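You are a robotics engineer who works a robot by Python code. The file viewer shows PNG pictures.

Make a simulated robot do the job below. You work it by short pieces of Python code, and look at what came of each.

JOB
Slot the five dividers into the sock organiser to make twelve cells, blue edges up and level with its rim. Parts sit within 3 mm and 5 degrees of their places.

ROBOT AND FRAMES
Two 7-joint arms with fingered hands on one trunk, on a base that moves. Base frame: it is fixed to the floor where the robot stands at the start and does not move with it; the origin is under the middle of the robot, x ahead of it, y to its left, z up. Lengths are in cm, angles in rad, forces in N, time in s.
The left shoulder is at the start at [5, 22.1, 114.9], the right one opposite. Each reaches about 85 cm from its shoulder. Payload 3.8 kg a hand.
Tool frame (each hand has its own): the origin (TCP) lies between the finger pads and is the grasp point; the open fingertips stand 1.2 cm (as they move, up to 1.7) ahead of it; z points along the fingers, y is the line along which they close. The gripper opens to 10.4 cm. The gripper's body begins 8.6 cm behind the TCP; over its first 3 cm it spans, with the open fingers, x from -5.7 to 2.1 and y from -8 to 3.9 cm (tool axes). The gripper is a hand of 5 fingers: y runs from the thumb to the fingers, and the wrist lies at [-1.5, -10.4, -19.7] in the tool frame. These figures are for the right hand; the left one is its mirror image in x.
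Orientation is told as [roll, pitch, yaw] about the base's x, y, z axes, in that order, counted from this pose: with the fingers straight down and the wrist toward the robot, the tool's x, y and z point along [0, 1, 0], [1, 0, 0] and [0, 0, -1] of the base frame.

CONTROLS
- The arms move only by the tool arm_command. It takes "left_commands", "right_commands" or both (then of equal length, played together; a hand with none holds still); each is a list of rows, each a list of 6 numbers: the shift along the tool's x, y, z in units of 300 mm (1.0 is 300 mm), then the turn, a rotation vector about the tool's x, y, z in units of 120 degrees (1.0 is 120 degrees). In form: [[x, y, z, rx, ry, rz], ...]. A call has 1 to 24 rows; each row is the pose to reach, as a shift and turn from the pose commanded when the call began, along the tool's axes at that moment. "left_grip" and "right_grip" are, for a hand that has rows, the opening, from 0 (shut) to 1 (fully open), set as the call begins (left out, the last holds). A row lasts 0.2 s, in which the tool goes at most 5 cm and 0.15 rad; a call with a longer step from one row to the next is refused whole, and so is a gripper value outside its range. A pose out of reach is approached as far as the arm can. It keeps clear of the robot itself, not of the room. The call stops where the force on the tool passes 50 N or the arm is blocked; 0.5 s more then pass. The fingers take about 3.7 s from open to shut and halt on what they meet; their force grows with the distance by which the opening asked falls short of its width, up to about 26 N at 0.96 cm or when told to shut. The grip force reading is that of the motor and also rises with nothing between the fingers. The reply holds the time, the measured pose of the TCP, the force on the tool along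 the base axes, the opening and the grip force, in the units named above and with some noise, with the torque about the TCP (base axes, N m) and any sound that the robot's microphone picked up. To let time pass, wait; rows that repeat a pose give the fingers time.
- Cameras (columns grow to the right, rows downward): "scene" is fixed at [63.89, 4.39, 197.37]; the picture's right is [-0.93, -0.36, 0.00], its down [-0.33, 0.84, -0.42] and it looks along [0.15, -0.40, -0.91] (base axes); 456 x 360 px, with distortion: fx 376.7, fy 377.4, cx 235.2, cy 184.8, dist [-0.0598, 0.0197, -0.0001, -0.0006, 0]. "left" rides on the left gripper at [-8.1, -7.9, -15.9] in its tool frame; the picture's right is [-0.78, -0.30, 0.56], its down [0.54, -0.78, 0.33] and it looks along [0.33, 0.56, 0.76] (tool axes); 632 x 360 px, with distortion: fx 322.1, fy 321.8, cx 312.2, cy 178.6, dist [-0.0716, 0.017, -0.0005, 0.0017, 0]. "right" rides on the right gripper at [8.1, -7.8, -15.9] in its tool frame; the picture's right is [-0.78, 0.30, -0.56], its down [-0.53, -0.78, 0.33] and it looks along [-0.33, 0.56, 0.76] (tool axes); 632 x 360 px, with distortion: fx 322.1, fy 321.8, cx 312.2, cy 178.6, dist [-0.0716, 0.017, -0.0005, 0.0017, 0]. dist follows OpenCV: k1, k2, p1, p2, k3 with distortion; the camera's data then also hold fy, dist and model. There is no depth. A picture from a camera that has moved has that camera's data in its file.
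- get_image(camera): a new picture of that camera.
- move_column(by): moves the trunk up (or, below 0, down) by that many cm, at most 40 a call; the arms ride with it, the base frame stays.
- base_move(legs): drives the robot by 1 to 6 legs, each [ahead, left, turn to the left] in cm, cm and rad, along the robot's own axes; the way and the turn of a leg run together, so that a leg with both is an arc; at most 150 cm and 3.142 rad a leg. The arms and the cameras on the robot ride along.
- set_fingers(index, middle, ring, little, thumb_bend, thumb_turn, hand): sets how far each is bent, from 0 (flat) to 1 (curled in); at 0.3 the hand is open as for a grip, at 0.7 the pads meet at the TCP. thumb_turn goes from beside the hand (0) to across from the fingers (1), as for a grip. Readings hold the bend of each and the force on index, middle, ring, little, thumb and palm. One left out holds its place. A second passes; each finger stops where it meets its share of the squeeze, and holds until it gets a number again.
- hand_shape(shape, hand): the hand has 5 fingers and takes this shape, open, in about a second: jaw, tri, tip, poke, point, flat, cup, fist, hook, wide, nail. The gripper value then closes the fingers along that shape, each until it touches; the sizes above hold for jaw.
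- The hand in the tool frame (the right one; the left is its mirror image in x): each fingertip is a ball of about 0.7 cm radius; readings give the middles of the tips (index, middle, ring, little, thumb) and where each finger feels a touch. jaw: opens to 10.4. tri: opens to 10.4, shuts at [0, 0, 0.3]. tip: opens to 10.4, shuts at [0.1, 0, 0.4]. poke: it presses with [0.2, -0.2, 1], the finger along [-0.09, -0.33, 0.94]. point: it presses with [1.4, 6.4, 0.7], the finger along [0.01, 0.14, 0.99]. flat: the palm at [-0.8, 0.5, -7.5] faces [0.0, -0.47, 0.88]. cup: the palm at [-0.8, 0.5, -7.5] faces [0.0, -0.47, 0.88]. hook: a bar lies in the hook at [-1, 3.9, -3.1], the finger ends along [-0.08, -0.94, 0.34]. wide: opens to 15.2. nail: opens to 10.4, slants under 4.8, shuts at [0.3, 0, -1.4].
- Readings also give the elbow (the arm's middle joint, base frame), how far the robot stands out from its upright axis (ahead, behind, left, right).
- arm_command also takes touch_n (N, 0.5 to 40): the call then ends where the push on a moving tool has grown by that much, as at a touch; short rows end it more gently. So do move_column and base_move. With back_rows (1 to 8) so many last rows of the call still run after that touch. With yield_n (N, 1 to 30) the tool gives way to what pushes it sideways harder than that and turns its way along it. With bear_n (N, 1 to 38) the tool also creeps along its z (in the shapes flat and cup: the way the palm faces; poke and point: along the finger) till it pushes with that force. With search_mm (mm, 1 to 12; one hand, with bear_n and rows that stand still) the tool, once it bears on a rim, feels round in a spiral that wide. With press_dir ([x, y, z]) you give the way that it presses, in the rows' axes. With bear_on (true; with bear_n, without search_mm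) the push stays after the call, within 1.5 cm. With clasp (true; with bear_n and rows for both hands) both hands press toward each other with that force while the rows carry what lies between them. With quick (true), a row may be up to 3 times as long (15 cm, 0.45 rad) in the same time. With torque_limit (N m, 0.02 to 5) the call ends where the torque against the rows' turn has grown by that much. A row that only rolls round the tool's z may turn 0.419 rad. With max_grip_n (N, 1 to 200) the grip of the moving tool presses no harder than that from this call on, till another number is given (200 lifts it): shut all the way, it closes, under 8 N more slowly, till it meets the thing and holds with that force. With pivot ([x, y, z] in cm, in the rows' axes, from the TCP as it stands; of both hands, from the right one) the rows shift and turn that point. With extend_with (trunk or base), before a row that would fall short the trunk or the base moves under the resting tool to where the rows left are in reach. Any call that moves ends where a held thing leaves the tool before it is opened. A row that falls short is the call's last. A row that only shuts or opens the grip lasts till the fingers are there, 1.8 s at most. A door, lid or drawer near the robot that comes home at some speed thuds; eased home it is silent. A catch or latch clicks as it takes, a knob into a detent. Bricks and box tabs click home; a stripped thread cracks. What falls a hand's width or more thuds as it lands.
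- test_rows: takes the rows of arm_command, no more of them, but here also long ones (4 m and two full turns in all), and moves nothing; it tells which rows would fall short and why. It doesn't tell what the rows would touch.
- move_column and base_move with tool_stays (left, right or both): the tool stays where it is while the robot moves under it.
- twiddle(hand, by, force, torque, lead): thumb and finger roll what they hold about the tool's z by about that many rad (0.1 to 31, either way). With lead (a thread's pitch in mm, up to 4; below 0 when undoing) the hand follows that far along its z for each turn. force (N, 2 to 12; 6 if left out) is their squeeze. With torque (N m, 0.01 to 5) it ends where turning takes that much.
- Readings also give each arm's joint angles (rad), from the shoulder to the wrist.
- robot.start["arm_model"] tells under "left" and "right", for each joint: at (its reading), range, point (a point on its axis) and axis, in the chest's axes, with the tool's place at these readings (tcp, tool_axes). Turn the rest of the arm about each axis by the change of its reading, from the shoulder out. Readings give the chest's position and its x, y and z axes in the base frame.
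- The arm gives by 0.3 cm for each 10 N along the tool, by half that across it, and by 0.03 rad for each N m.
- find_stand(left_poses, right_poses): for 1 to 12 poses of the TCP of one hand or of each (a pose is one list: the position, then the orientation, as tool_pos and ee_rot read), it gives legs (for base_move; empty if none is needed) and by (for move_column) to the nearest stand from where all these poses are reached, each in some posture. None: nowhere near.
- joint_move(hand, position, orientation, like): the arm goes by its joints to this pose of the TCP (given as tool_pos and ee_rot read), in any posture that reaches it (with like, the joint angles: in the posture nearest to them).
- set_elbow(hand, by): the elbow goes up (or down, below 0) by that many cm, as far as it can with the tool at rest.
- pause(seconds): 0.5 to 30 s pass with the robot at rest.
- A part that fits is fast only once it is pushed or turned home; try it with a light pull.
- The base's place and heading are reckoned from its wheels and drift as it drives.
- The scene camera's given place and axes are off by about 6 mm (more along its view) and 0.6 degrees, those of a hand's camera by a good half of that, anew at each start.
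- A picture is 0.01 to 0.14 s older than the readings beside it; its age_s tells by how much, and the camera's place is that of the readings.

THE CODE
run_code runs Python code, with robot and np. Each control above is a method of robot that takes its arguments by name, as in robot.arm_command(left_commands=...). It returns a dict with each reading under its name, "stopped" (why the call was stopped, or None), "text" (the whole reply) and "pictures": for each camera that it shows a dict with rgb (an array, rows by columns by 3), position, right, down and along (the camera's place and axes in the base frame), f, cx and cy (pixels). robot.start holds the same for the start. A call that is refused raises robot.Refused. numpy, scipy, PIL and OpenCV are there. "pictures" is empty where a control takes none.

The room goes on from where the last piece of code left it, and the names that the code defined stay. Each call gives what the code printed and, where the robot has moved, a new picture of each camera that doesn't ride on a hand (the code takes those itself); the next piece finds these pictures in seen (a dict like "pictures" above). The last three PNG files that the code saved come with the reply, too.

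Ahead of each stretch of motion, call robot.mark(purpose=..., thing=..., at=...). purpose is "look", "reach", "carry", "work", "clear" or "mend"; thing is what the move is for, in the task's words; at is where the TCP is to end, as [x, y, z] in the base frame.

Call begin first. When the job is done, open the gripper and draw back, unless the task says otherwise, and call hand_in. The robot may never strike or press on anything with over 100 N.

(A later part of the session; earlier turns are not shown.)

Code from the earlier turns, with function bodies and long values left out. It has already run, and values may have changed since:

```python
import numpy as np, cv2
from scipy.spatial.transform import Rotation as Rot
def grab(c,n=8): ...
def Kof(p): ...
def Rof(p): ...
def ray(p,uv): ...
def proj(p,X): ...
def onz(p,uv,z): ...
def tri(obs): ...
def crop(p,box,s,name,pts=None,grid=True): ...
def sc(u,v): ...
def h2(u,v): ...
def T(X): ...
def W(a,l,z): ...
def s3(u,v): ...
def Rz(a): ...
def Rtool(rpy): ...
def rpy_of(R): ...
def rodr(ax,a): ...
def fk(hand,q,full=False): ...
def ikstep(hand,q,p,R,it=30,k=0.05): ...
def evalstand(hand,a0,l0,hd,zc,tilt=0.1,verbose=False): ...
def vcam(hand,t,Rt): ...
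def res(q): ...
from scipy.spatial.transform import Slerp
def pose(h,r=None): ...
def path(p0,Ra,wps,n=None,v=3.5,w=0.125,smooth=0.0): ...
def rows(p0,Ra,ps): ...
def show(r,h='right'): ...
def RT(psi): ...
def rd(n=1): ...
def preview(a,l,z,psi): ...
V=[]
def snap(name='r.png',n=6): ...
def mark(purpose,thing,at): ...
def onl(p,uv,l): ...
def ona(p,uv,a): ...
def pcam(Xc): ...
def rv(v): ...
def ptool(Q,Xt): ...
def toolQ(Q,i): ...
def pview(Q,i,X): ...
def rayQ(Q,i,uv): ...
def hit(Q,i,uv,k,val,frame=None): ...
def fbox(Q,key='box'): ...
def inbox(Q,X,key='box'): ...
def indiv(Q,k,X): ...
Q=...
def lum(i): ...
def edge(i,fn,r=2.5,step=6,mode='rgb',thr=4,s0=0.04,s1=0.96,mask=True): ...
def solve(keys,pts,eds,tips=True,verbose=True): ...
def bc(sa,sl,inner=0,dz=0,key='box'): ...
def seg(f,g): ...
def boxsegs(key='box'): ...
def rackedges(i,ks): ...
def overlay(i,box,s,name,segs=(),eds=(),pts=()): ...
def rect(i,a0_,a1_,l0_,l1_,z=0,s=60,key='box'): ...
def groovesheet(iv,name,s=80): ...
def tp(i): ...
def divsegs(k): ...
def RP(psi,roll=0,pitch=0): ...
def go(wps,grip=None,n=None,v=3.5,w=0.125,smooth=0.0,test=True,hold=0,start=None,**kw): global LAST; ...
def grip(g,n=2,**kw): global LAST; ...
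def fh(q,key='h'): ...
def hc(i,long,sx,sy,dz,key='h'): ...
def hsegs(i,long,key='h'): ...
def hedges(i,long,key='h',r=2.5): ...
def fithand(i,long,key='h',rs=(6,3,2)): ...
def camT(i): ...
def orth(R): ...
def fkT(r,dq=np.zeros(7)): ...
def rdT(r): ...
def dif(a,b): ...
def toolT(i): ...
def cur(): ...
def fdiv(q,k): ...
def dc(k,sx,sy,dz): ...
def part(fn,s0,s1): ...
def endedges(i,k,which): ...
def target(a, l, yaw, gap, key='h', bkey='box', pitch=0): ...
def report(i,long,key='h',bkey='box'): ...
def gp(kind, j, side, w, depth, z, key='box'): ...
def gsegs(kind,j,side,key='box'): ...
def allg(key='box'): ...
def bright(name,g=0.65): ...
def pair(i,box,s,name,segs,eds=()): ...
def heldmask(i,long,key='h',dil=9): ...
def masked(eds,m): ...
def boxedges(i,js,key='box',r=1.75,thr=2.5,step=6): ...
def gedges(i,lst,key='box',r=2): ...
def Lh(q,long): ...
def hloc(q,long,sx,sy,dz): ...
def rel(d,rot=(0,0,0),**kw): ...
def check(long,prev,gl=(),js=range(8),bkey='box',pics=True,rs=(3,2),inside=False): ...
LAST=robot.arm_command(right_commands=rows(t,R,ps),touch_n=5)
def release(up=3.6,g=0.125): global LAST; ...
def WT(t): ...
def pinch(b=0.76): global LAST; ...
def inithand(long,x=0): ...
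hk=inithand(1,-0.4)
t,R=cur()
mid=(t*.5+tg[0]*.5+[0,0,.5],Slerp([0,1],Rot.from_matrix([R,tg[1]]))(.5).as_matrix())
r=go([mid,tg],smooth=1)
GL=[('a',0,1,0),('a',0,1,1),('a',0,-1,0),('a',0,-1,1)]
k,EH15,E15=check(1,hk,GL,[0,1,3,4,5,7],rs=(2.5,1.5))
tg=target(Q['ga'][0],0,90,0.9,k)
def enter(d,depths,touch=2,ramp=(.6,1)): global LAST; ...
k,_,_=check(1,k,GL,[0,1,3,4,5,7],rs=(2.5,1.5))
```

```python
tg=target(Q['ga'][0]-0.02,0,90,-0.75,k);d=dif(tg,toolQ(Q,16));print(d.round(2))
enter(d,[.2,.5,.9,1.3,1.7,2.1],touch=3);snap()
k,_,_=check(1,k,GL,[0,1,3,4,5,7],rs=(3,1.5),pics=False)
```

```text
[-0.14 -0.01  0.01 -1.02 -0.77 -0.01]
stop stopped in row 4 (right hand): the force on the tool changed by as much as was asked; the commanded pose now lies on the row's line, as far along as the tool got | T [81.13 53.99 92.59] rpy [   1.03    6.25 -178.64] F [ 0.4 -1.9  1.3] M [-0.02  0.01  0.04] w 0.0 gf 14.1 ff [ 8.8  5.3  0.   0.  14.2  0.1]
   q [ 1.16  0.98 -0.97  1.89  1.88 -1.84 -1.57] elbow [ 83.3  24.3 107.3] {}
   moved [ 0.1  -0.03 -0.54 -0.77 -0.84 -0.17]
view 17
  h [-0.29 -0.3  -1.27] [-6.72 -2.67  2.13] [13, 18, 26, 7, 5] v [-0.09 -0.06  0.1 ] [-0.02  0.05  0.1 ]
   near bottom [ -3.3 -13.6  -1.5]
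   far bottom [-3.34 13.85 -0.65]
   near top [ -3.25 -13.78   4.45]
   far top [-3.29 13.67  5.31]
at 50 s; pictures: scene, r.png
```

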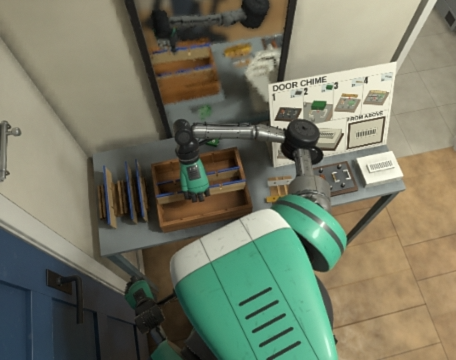

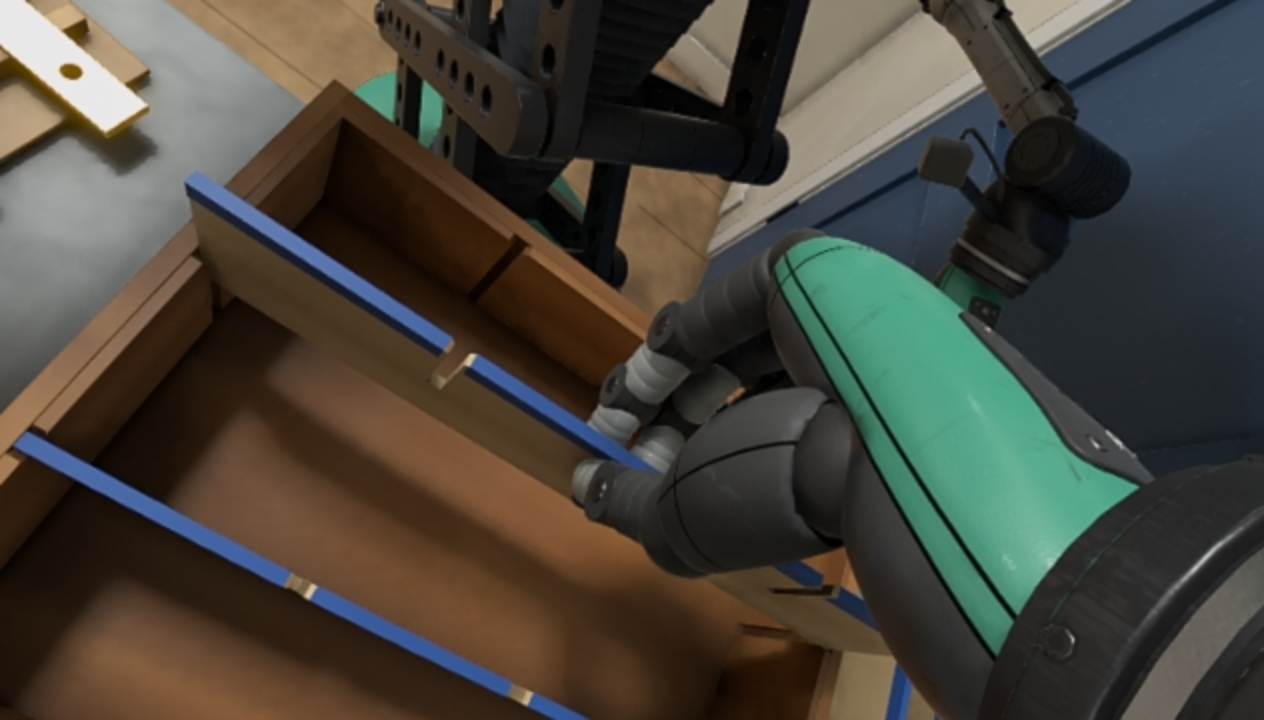

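```python
k,EHx,Ex=check(1,k,GL,[0,1,3,4,5,7],rs=(5,3,2,1.5),pics=True)
overlay(17,(0,0,460,360),3,'a.png',eds=Ex+EHx,segs=hsegs(17,1,k));bright('a.png')
print(LAST['text'])
```

```text
h [-0.24 -0.28 -1.24] [-6.67 -3.1   2.26] [22, 27, 25, 6, 6] v [-0.09 -0.06  0.1 ] [-0.02  0.05  0.1 ]
   near bottom [ -3.33 -13.6   -1.63]
   far bottom [-3.32 13.85 -0.57]
   near top [ -3.29 -13.83   4.32]
   far top [-3.28 13.61  5.38]
clock: 49.6
left_tool_pos: [96.57, -3.06, 74.03]
left_ee_rot: [-0.001, 0.002, -0.556]
left_wrist_force: [0.2, -0.7, -0.9]
left_ft_torque: [0.02, 0.0, -0.04]
left_gripper_width: 10.33
left_gripper_force: 0.1
left_shape: jaw
left_bend: [0.3, 0.3, 0.3, 0.3, 0.3, 0.97]
left_finger forces: [0.0, 0.1, 0.1, 0.0, 0.0, 0.1]
left_fingertips: [[-0.58, 5.82, 0.36], [1.1, 5.94, 0.42], [2.75, 5.99, -0.05], [4.33, 5.69, -1.9], [0.01, -5.88, 0.24]]
left_joint angles: [-0.363, 0.209, -0.246, 2.356, 0.012, -1.178, 0.084]
left_elbow: [62.46, 22.75, 88.41]
right_tool_pos: [90.39, -36.44, 92.59]
right_ee_rot: [0.018, 0.109, 2.195]
right_wrist_force: [-1.4, -1.4, 1.3]
right_ft_torque: [0.0, 0.02, 0.04]
right_gripper_width: 0.0
right_gripper_force: 14.1
right_shape: fingers
right_bend: [0.71, 0.71, 0.65, 0.65, 0.71, 1.0]
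right_finger forces: [8.8, 5.3, 0.0, 0.0, 14.2, 0.1]
right_fingertips: [[0.66, 0.7, 0.1], [-1.02, 0.54, 0.02], [-2.8, 1.42, 0.18], [-4.32, 1.61, -1.17], [0.29, -0.65, 0.28]]
right_touch: [[0.68, 0.18, 0.16], [-1.03, 0.12, 0.15], -, -, [0.26, -0.23, 0.22]]
right_joint angles: [1.164, 0.983, -0.97, 1.89, 1.881, -1.838, -1.567]
right_elbow: [67.1, -55.01, 107.33]
right joints allow a turn about the tool's z of: [1.745, -1.745]
trunk travel left (down, up): [-22.9, 22.8]
robot x, y, heading: [60.46, -5.22, -0.306]
stands out: [52.2, 38.6, 33.3, 52.8]
chest position: [61.13, -5.54, 115.56]
chest axes: [[0.9442, -0.3, -0.1363], [0.3029, 0.953, 0.0003], [0.1298, -0.0415, 0.9907]]
stopped in row 4 (right hand): the force on the tool changed by as much as was asked; the commanded pose now lies on the row's line, as far along as the tool got
at 50 s; pictures: b.png, c.png, a.png
```

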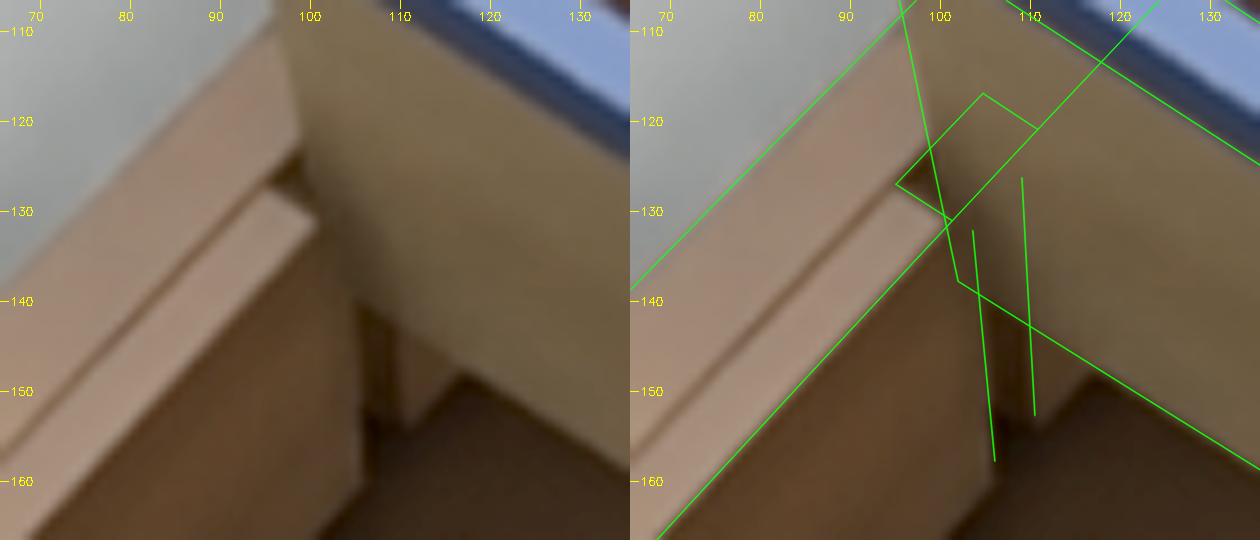

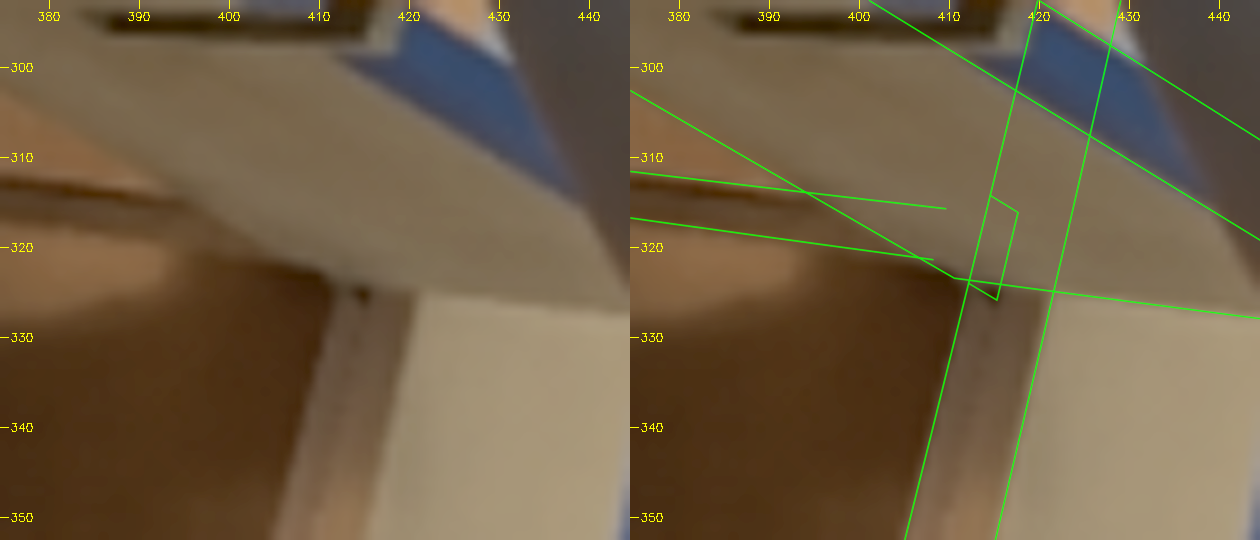

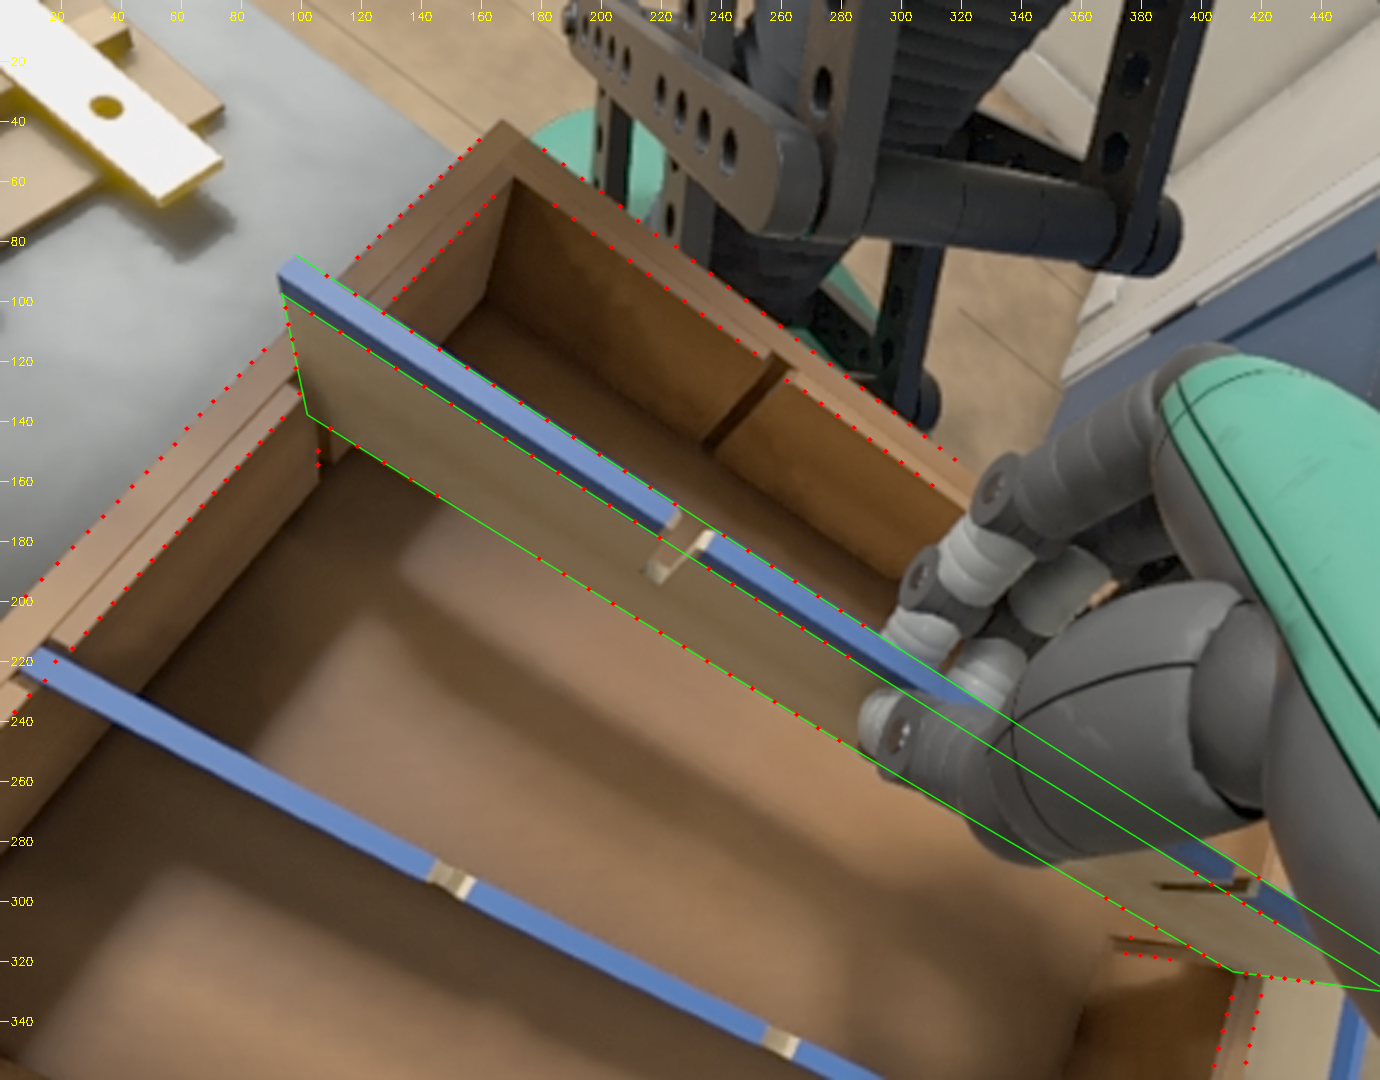

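```python
tg=target(Q['ga'][0]-0.0,-0.03,90,-0.75,k);d=dif(tg,toolQ(Q,17));print(d.round(2))
rel(d[:3],d[3:],n=3,hold=2);print(LAST.get('right_mean force'));snap()
k,_,_=check(1,k,GL,[0,1,3,4,5,7],rs=(5,3,2,1.5),pics=True)
```

```text
[-0.11  0.03  0.37 -2.23 -0.4   0.01]
stop None | T [80.91 54.05 93.  ] rpy [   3.32    6.7  -178.75] F [ 0.2 -0.  -0.6] M [ 0.02 -0.    0.03] w 0.0 gf 14.1 ff [ 8.8  5.2  0.1  0.  14.1  0. ]
   q [ 1.18  0.95 -0.99  1.88  1.87 -1.87 -1.52] elbow [ 83.2  25.  107.1] {}
   cam-tool [81.06 54.14 92.87] [   3.49    6.75 -178.6 ]
[0.42, -0.14, -0.59]
view 18
  h [-0.32 -0.26 -1.22] [-5.7  -1.47  1.76] [24, 28, 21, 6, 5] v [-0.01 -0.05  0.12] [-0.   -0.01 -0.  ]
   near bottom [ -3.32 -13.75  -0.41]
   far bottom [-3.42 13.7  -1.32]
   near top [ -3.44 -13.56   5.54]
   far top [-3.54 13.89  4.64]
at 51 s; pictures: scene, r.png, b.png, c.png
```

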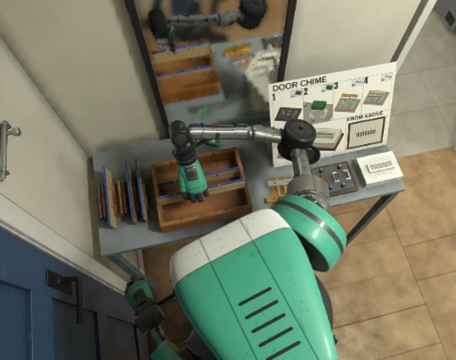

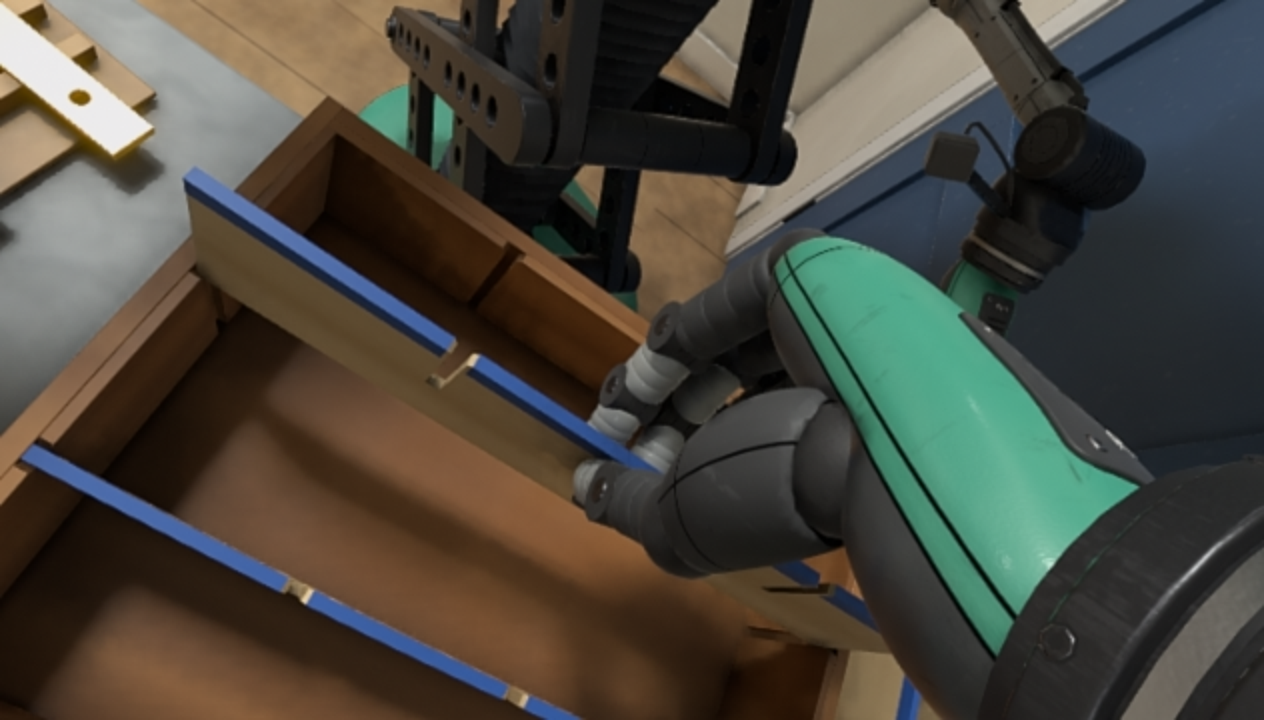

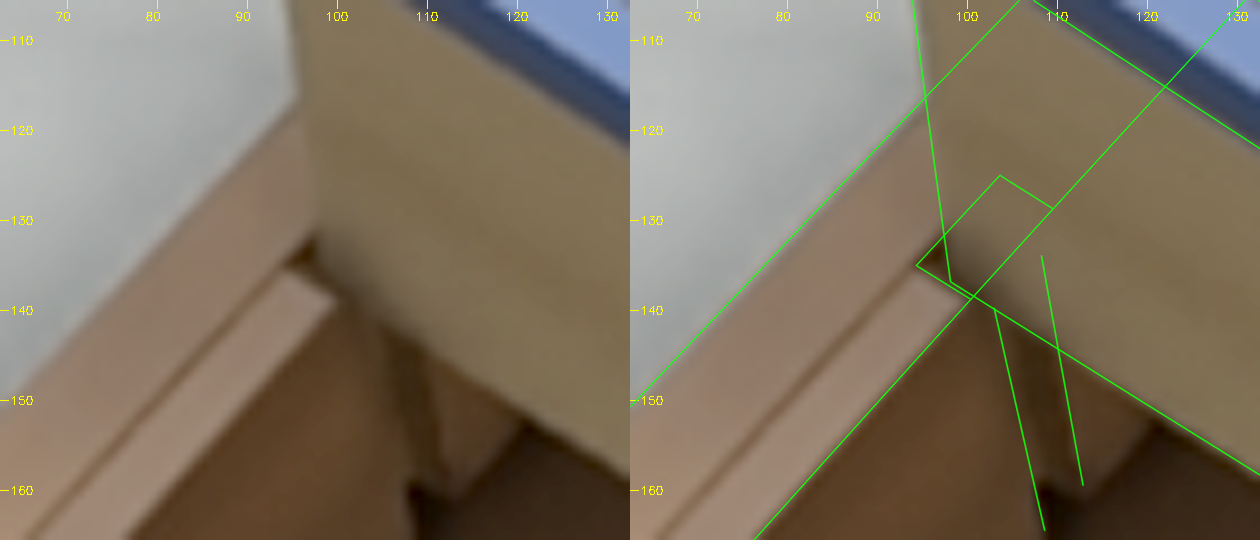

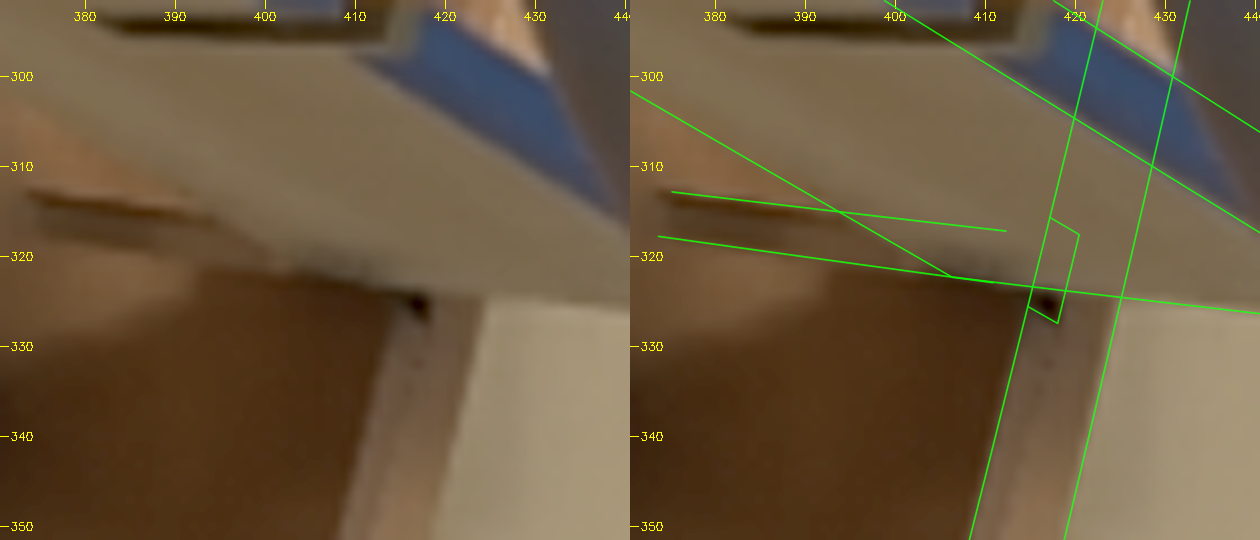

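```python
tg=target(-3.385,-0.01,90,-0.87,k);d=dif(tg,toolQ(Q,18));print(d.round(2))
d[3]*=0.9;d[4]*=0.7;d[5]*=0.7
enter(d,[.25,.5,.9,1.3,1.7,2.1],touch=3,ramp=(.5,1));snap()
k,_,_=check(1,k,GL,[0,1,3,4,5,7],rs=(5,3,2,1.5),pics=False)
```

```text
[ 0.08 -0.14 -0.01  1.9   1.13 -0.23]
stop stopped in row 3 (right hand): the force on the tool changed by as much as was asked; the commanded pose now lies on the row's line, as far along as the tool got | T [81.06 54.23 92.71] rpy [   1.83    6.02 -178.75] F [ 0.2  2.1 -0.3] M [ 0.02 -0.01  0.02] w 0.0 gf 14.3 ff [ 9.4  4.8  0.1  0.  14.3  0. ]
   q [ 1.17  0.97 -0.97  1.88  1.88 -1.85 -1.55] elbow [ 82.7  24.9 107.1] {}
   moved [-0.02 -0.03 -0.29  1.58  0.68 -0.09]
view 19
  h [-0.37 -0.25 -1.17] [-6.33  0.57  1.79] [23, 26, 21, 7, 7] v [ 0.1  -0.06  0.14] [ 0.03 -0.06  0.05]
   near bottom [ -3.4  -13.81  -0.62]
   far bottom [-3.41 13.63 -1.72]
   near top [ -3.39 -13.57   5.33]
   far top [-3.4  13.87  4.23]
at 52 s; pictures: scene, r.png
```

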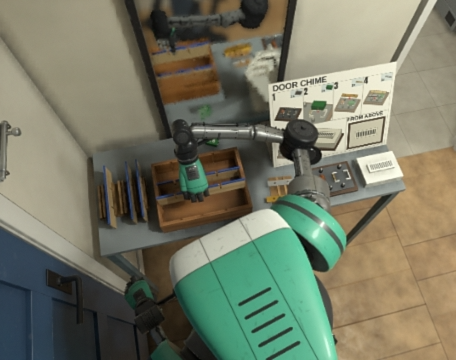

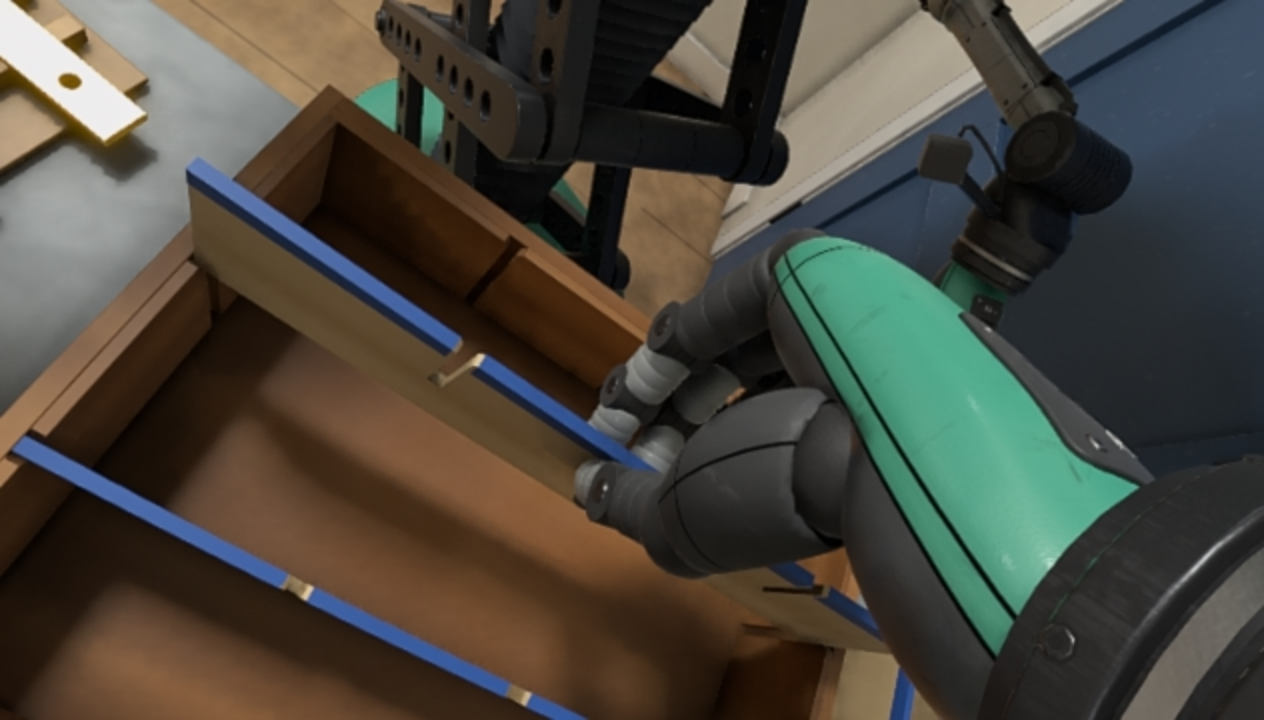

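```python
t,R=cur();ps=[(t+np.array(x),R) for x in [(0,.09,0),(0,.1,-.05),(0,.08,-.2),(0,.06,-.35),(0,.06,-.35),(0,.06,-.35)]]
LAST=robot.arm_command(right_commands=rows(t,R,ps),touch_n=5);show(LAST);print(T(LAST.get('right_mean force',[0,0,0])));snap()
k,_,_=check(1,k,GL,[0,1,3,4,5,7],rs=(5,3,2,1.5),pics=False)
```

```text
stop None | T [81.16 54.17 92.35] rpy [   1.78    6.02 -178.86] F [0.2 6.8 0.9] M [-0.02  0.03  0.02] w 0.0 gf 14.6 ff [ 9.6  4.9  0.   0.1 14.5  0.1]
   q [ 1.16  0.97 -0.97  1.88  1.88 -1.84 -1.56] elbow [ 82.7  24.9 107.1] {}
[0.43936353 5.68621664 1.21      ]
view 20
  h [-0.46 -0.28 -1.22] [-6.3   1.68  1.52] [23, 28, 22, 7, 8] v [ 0.09 -0.06  0.1 ] [ 0.01 -0.06  0.04]
   near bottom [ -3.35 -13.79  -0.54]
   far bottom [-3.46 13.62 -2.15]
   near top [ -3.35 -13.44   5.41]
   far top [-3.45 13.97  3.8 ]
at 53 s; pictures: scene, r.png
```

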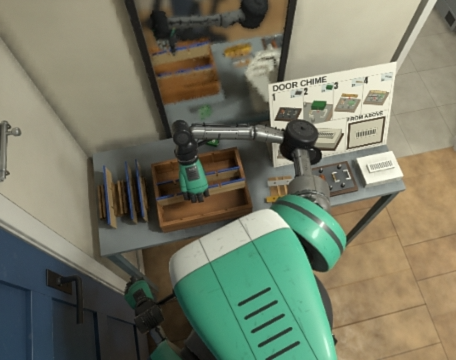

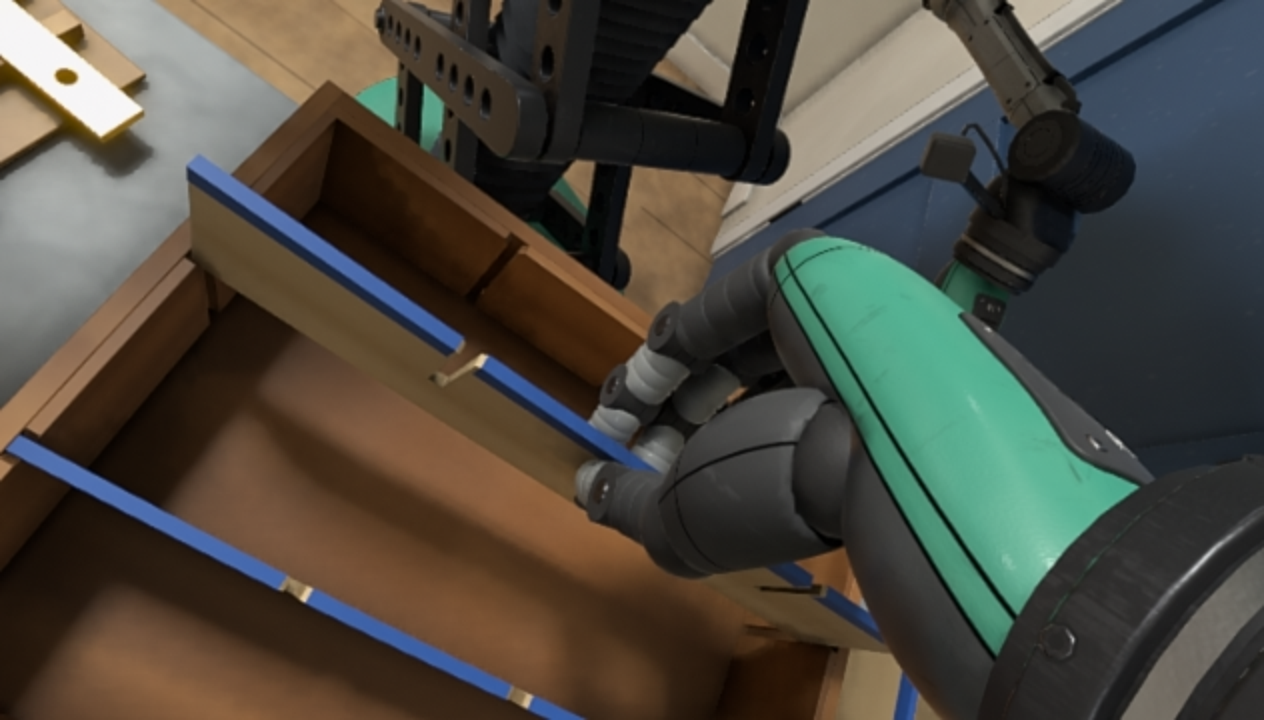

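```python
def mf(): print('   meanF',T(LAST.get('right_mean force',[0,0,0])).round(2))
rel([0,.27,0.05],[0,0,-.35],n=2,hold=3);mf();snap()
k,_,_=check(1,k,GL,[0,1,3,4,5,7],rs=(6,4,2,1.5),pics=True)
```

```text
stop None | T [81.09 54.14 92.41] rpy [   1.83    5.67 -179.32] F [ 0.5 -0.6  0.2] M [ 0.   -0.05  0.01] w 0.0 gf 14.0 ff [ 8.9  5.   0.   0.  14.5  0. ]
   q [ 1.16  0.97 -0.97  1.88  1.88 -1.84 -1.55] elbow [ 82.9  24.6 106.7] {}
   cam-tool [80.97 54.19 92.32] [   1.73    5.72 -179.38]
   meanF [0.42 0.97 0.08]
view 21
  h [-0.4  -0.24 -1.2 ] [-4.95  1.72  1.1 ] [22, 27, 19, 7, 7] v [ 0.07 -0.05  0.13] [ 0.01 -0.04  0.04]
   near bottom [ -3.36 -13.8   -0.61]
   far bottom [-3.45 13.62 -2.22]
   near top [ -3.45 -13.45   5.34]
   far top [-3.54 13.96  3.73]
at 54 s; pictures: scene, r.png, b.png, c.png
```

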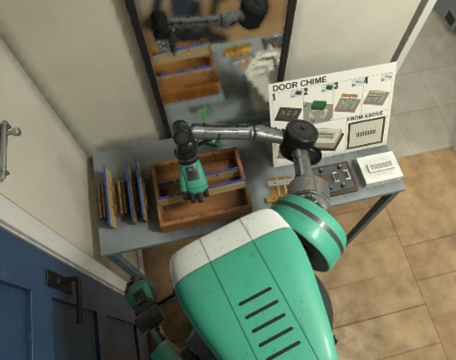

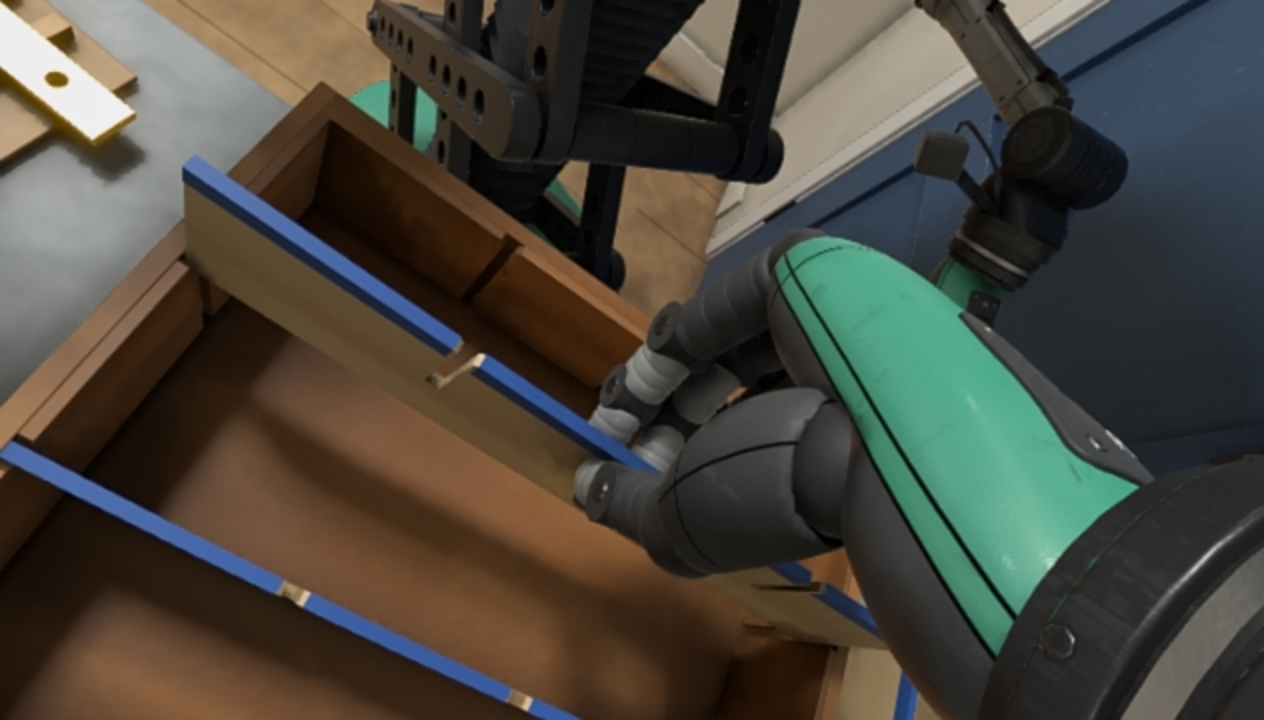

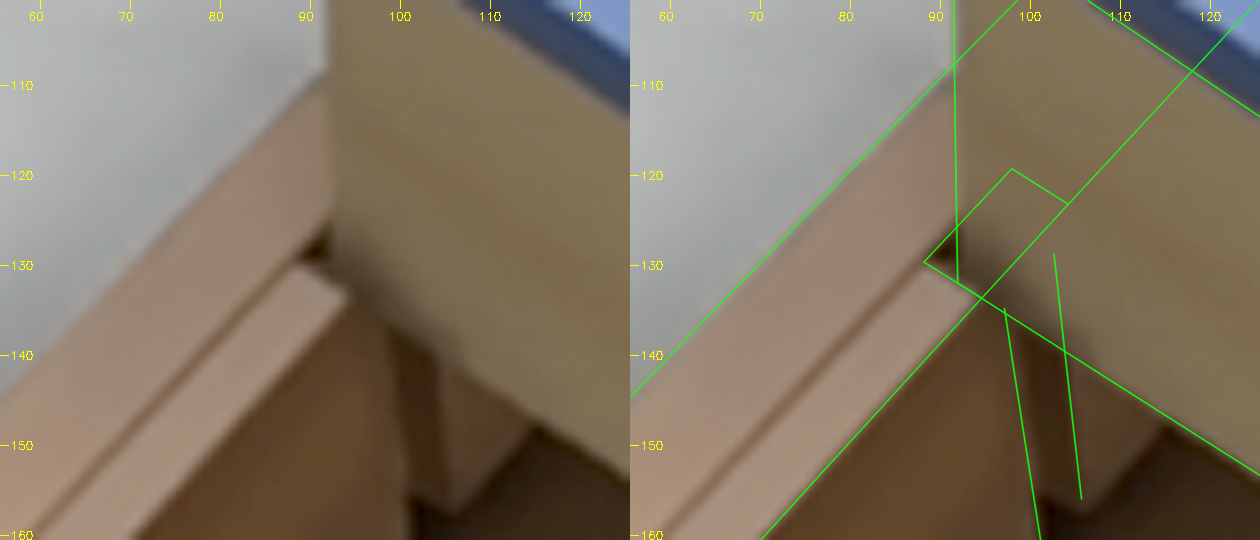

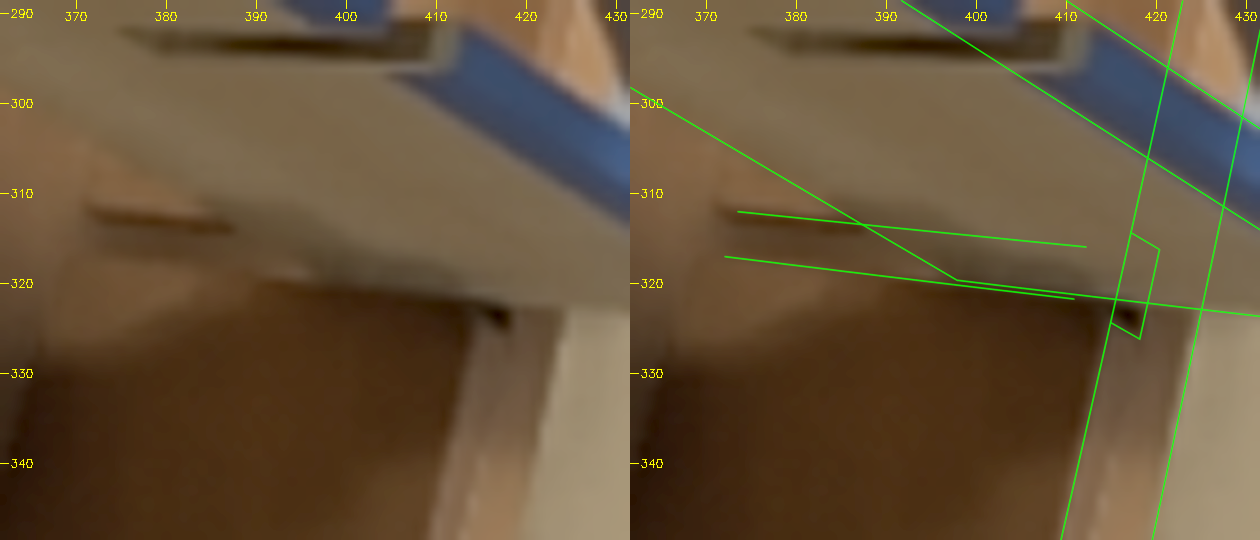

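```python
rel([0.08,.08,0.0],[0,0,.8],n=4,hold=3);mf();snap()
k,_,_=check(1,k,GL,[0,1,3,4,5,7],rs=(8,6,4,2,1.5),pics=True)
```

```text
stop None | T [81.23 54.39 92.3 ] rpy [   1.83    5.56 -178.81] F [ 0.5 -0.9 -0.4] M [-0.03 -0.03  0.02] w 0.0 gf 13.7 ff [ 9.1  4.6  0.1  0.  14.1  0.1]
   q [ 1.16  0.96 -0.98  1.87  1.88 -1.85 -1.56] elbow [ 83.   24.7 106.9] {}
   cam-tool [80.92 54.25 92.23] [   1.81    5.54 -178.75]
   meanF [ 0.55 -0.8  -0.56]
view 22
  h [-0.35 -0.25 -1.2 ] [-5.58  1.16  1.68] [22, 28, 21, 7, 8] v [ 0.16 -0.04  0.13] [ 0.05 -0.11 -0.02]
   near bottom [ -3.39 -13.73  -0.82]
   far bottom [-3.49 13.7  -2.18]
   near top [ -3.4  -13.43   5.13]
   far top [-3.5  14.    3.77]
at 56 s; pictures: scene, r.png, b.png, c.png
```

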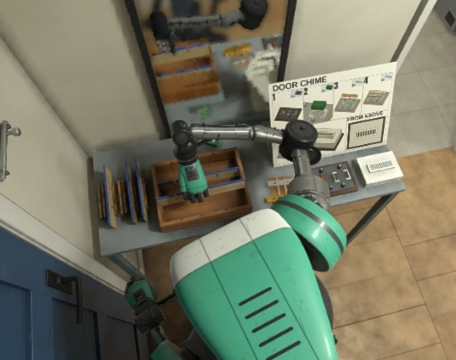

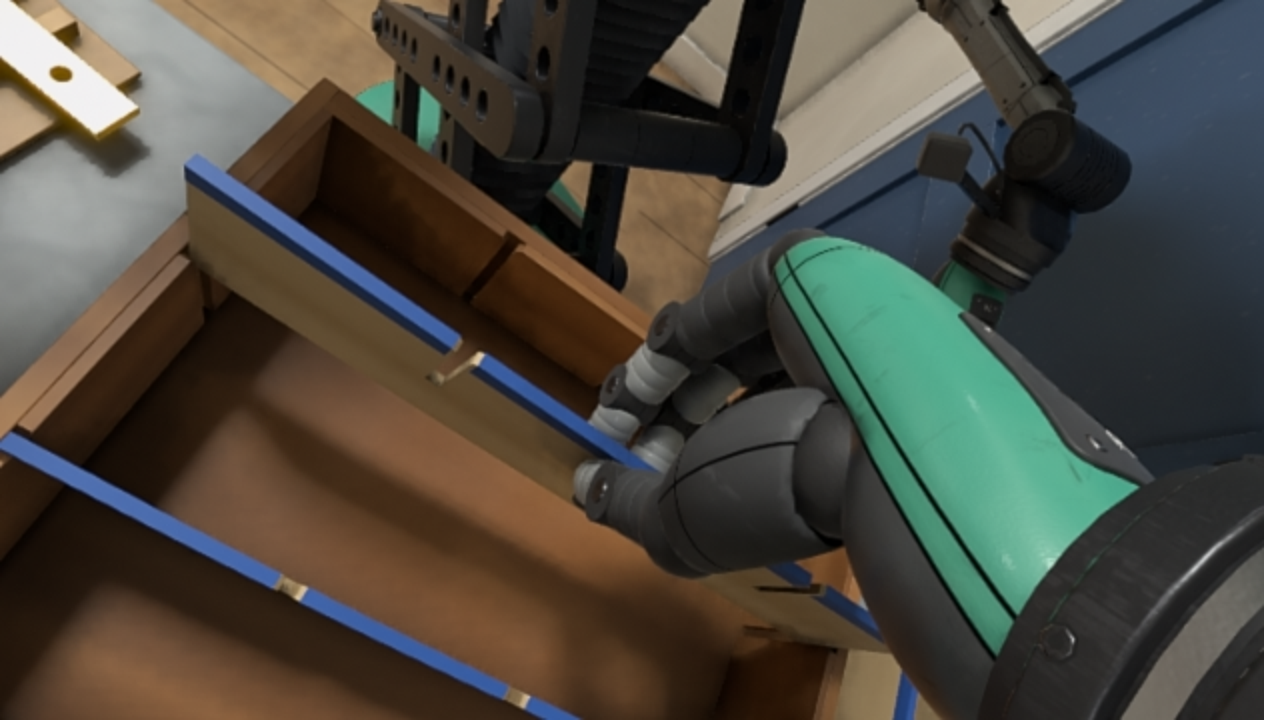

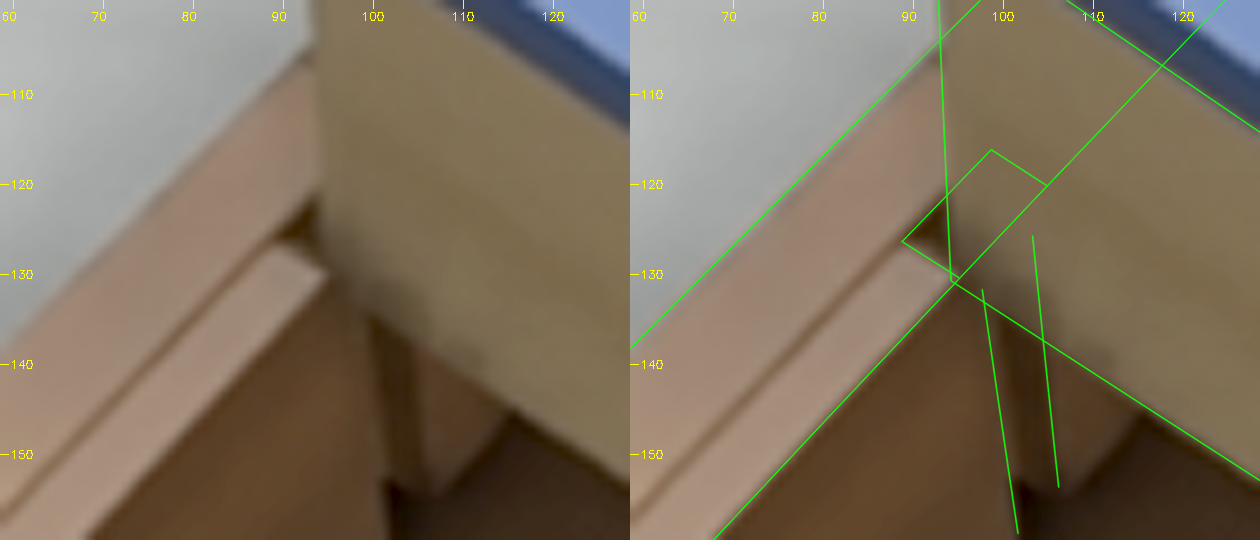

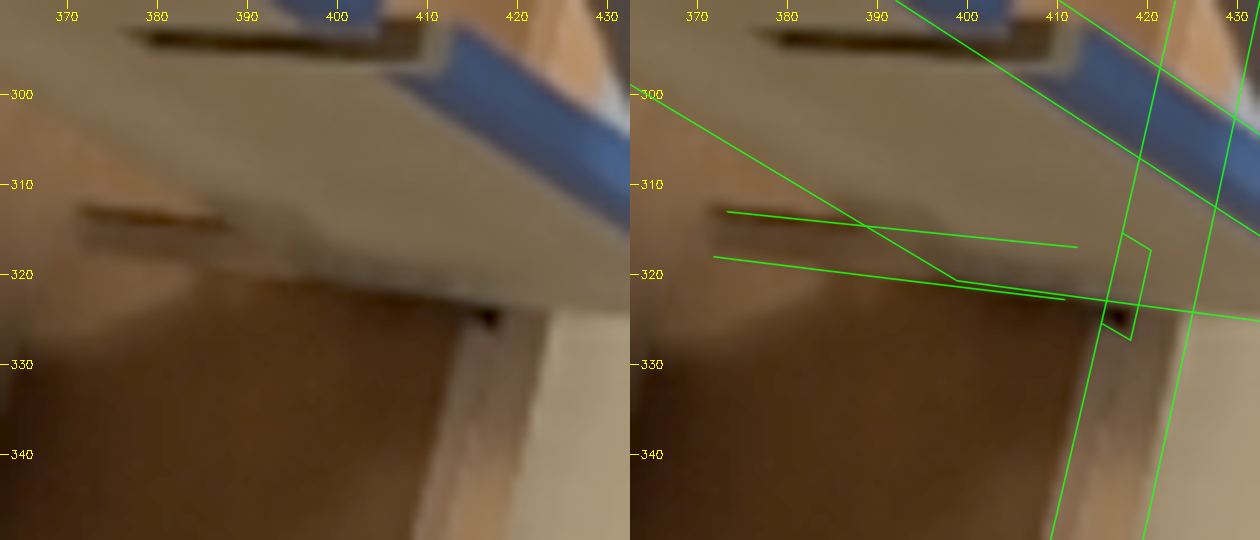

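```python
t,R=cur();ps=[(t+np.array(x[:3]),rv(np.radians([x[3],0,0]))@R) for x in [(.04,-.02,-.15,.7),(.08,-.06,-.35,1.4),(.1,-.1,-.55,2.1),(.1,-.14,-.75,2.5),(.1,-.17,-.95,2.5),(.1,-.17,-.95,2.5),(.1,-.17,-.95,2.5)]]
LAST=robot.arm_command(right_commands=rows(t,R,ps),touch_n=4);show(LAST);mf();snap()
k,_,_=check(1,k,GL,[0,1,3,4,5,7],rs=(6,4,2,1.5),pics=False)
```

```text
stop None | T [81.28 54.01 91.53] rpy [  -0.92    5.73 -178.81] F [-0.6 -2.4 -0.2] M [-0.01 -0.02 -0.04] w 0.0 gf 13.6 ff [ 9.4  4.6  0.   0.  14.1  0. ]
   q [ 1.13  1.   -0.96  1.9   1.87 -1.8  -1.61] elbow [ 82.7  23.8 106.6] {}
   meanF [ 0.52 -1.72 -0.17]
view 23
  h [-0.3  -0.24 -1.14] [-6.56  0.54  2.13] [23, 27, 26, 4, 8] v [ 0.07 -0.02  0.05] [ 0.03 -0.05  0.04]
   near bottom [ -3.36 -13.66  -2.39]
   far bottom [-3.4  13.8  -2.18]
   near top [ -3.28 -13.71   3.56]
   far top [-3.32 13.75  3.78]
at 57 s; pictures: scene, r.png
```

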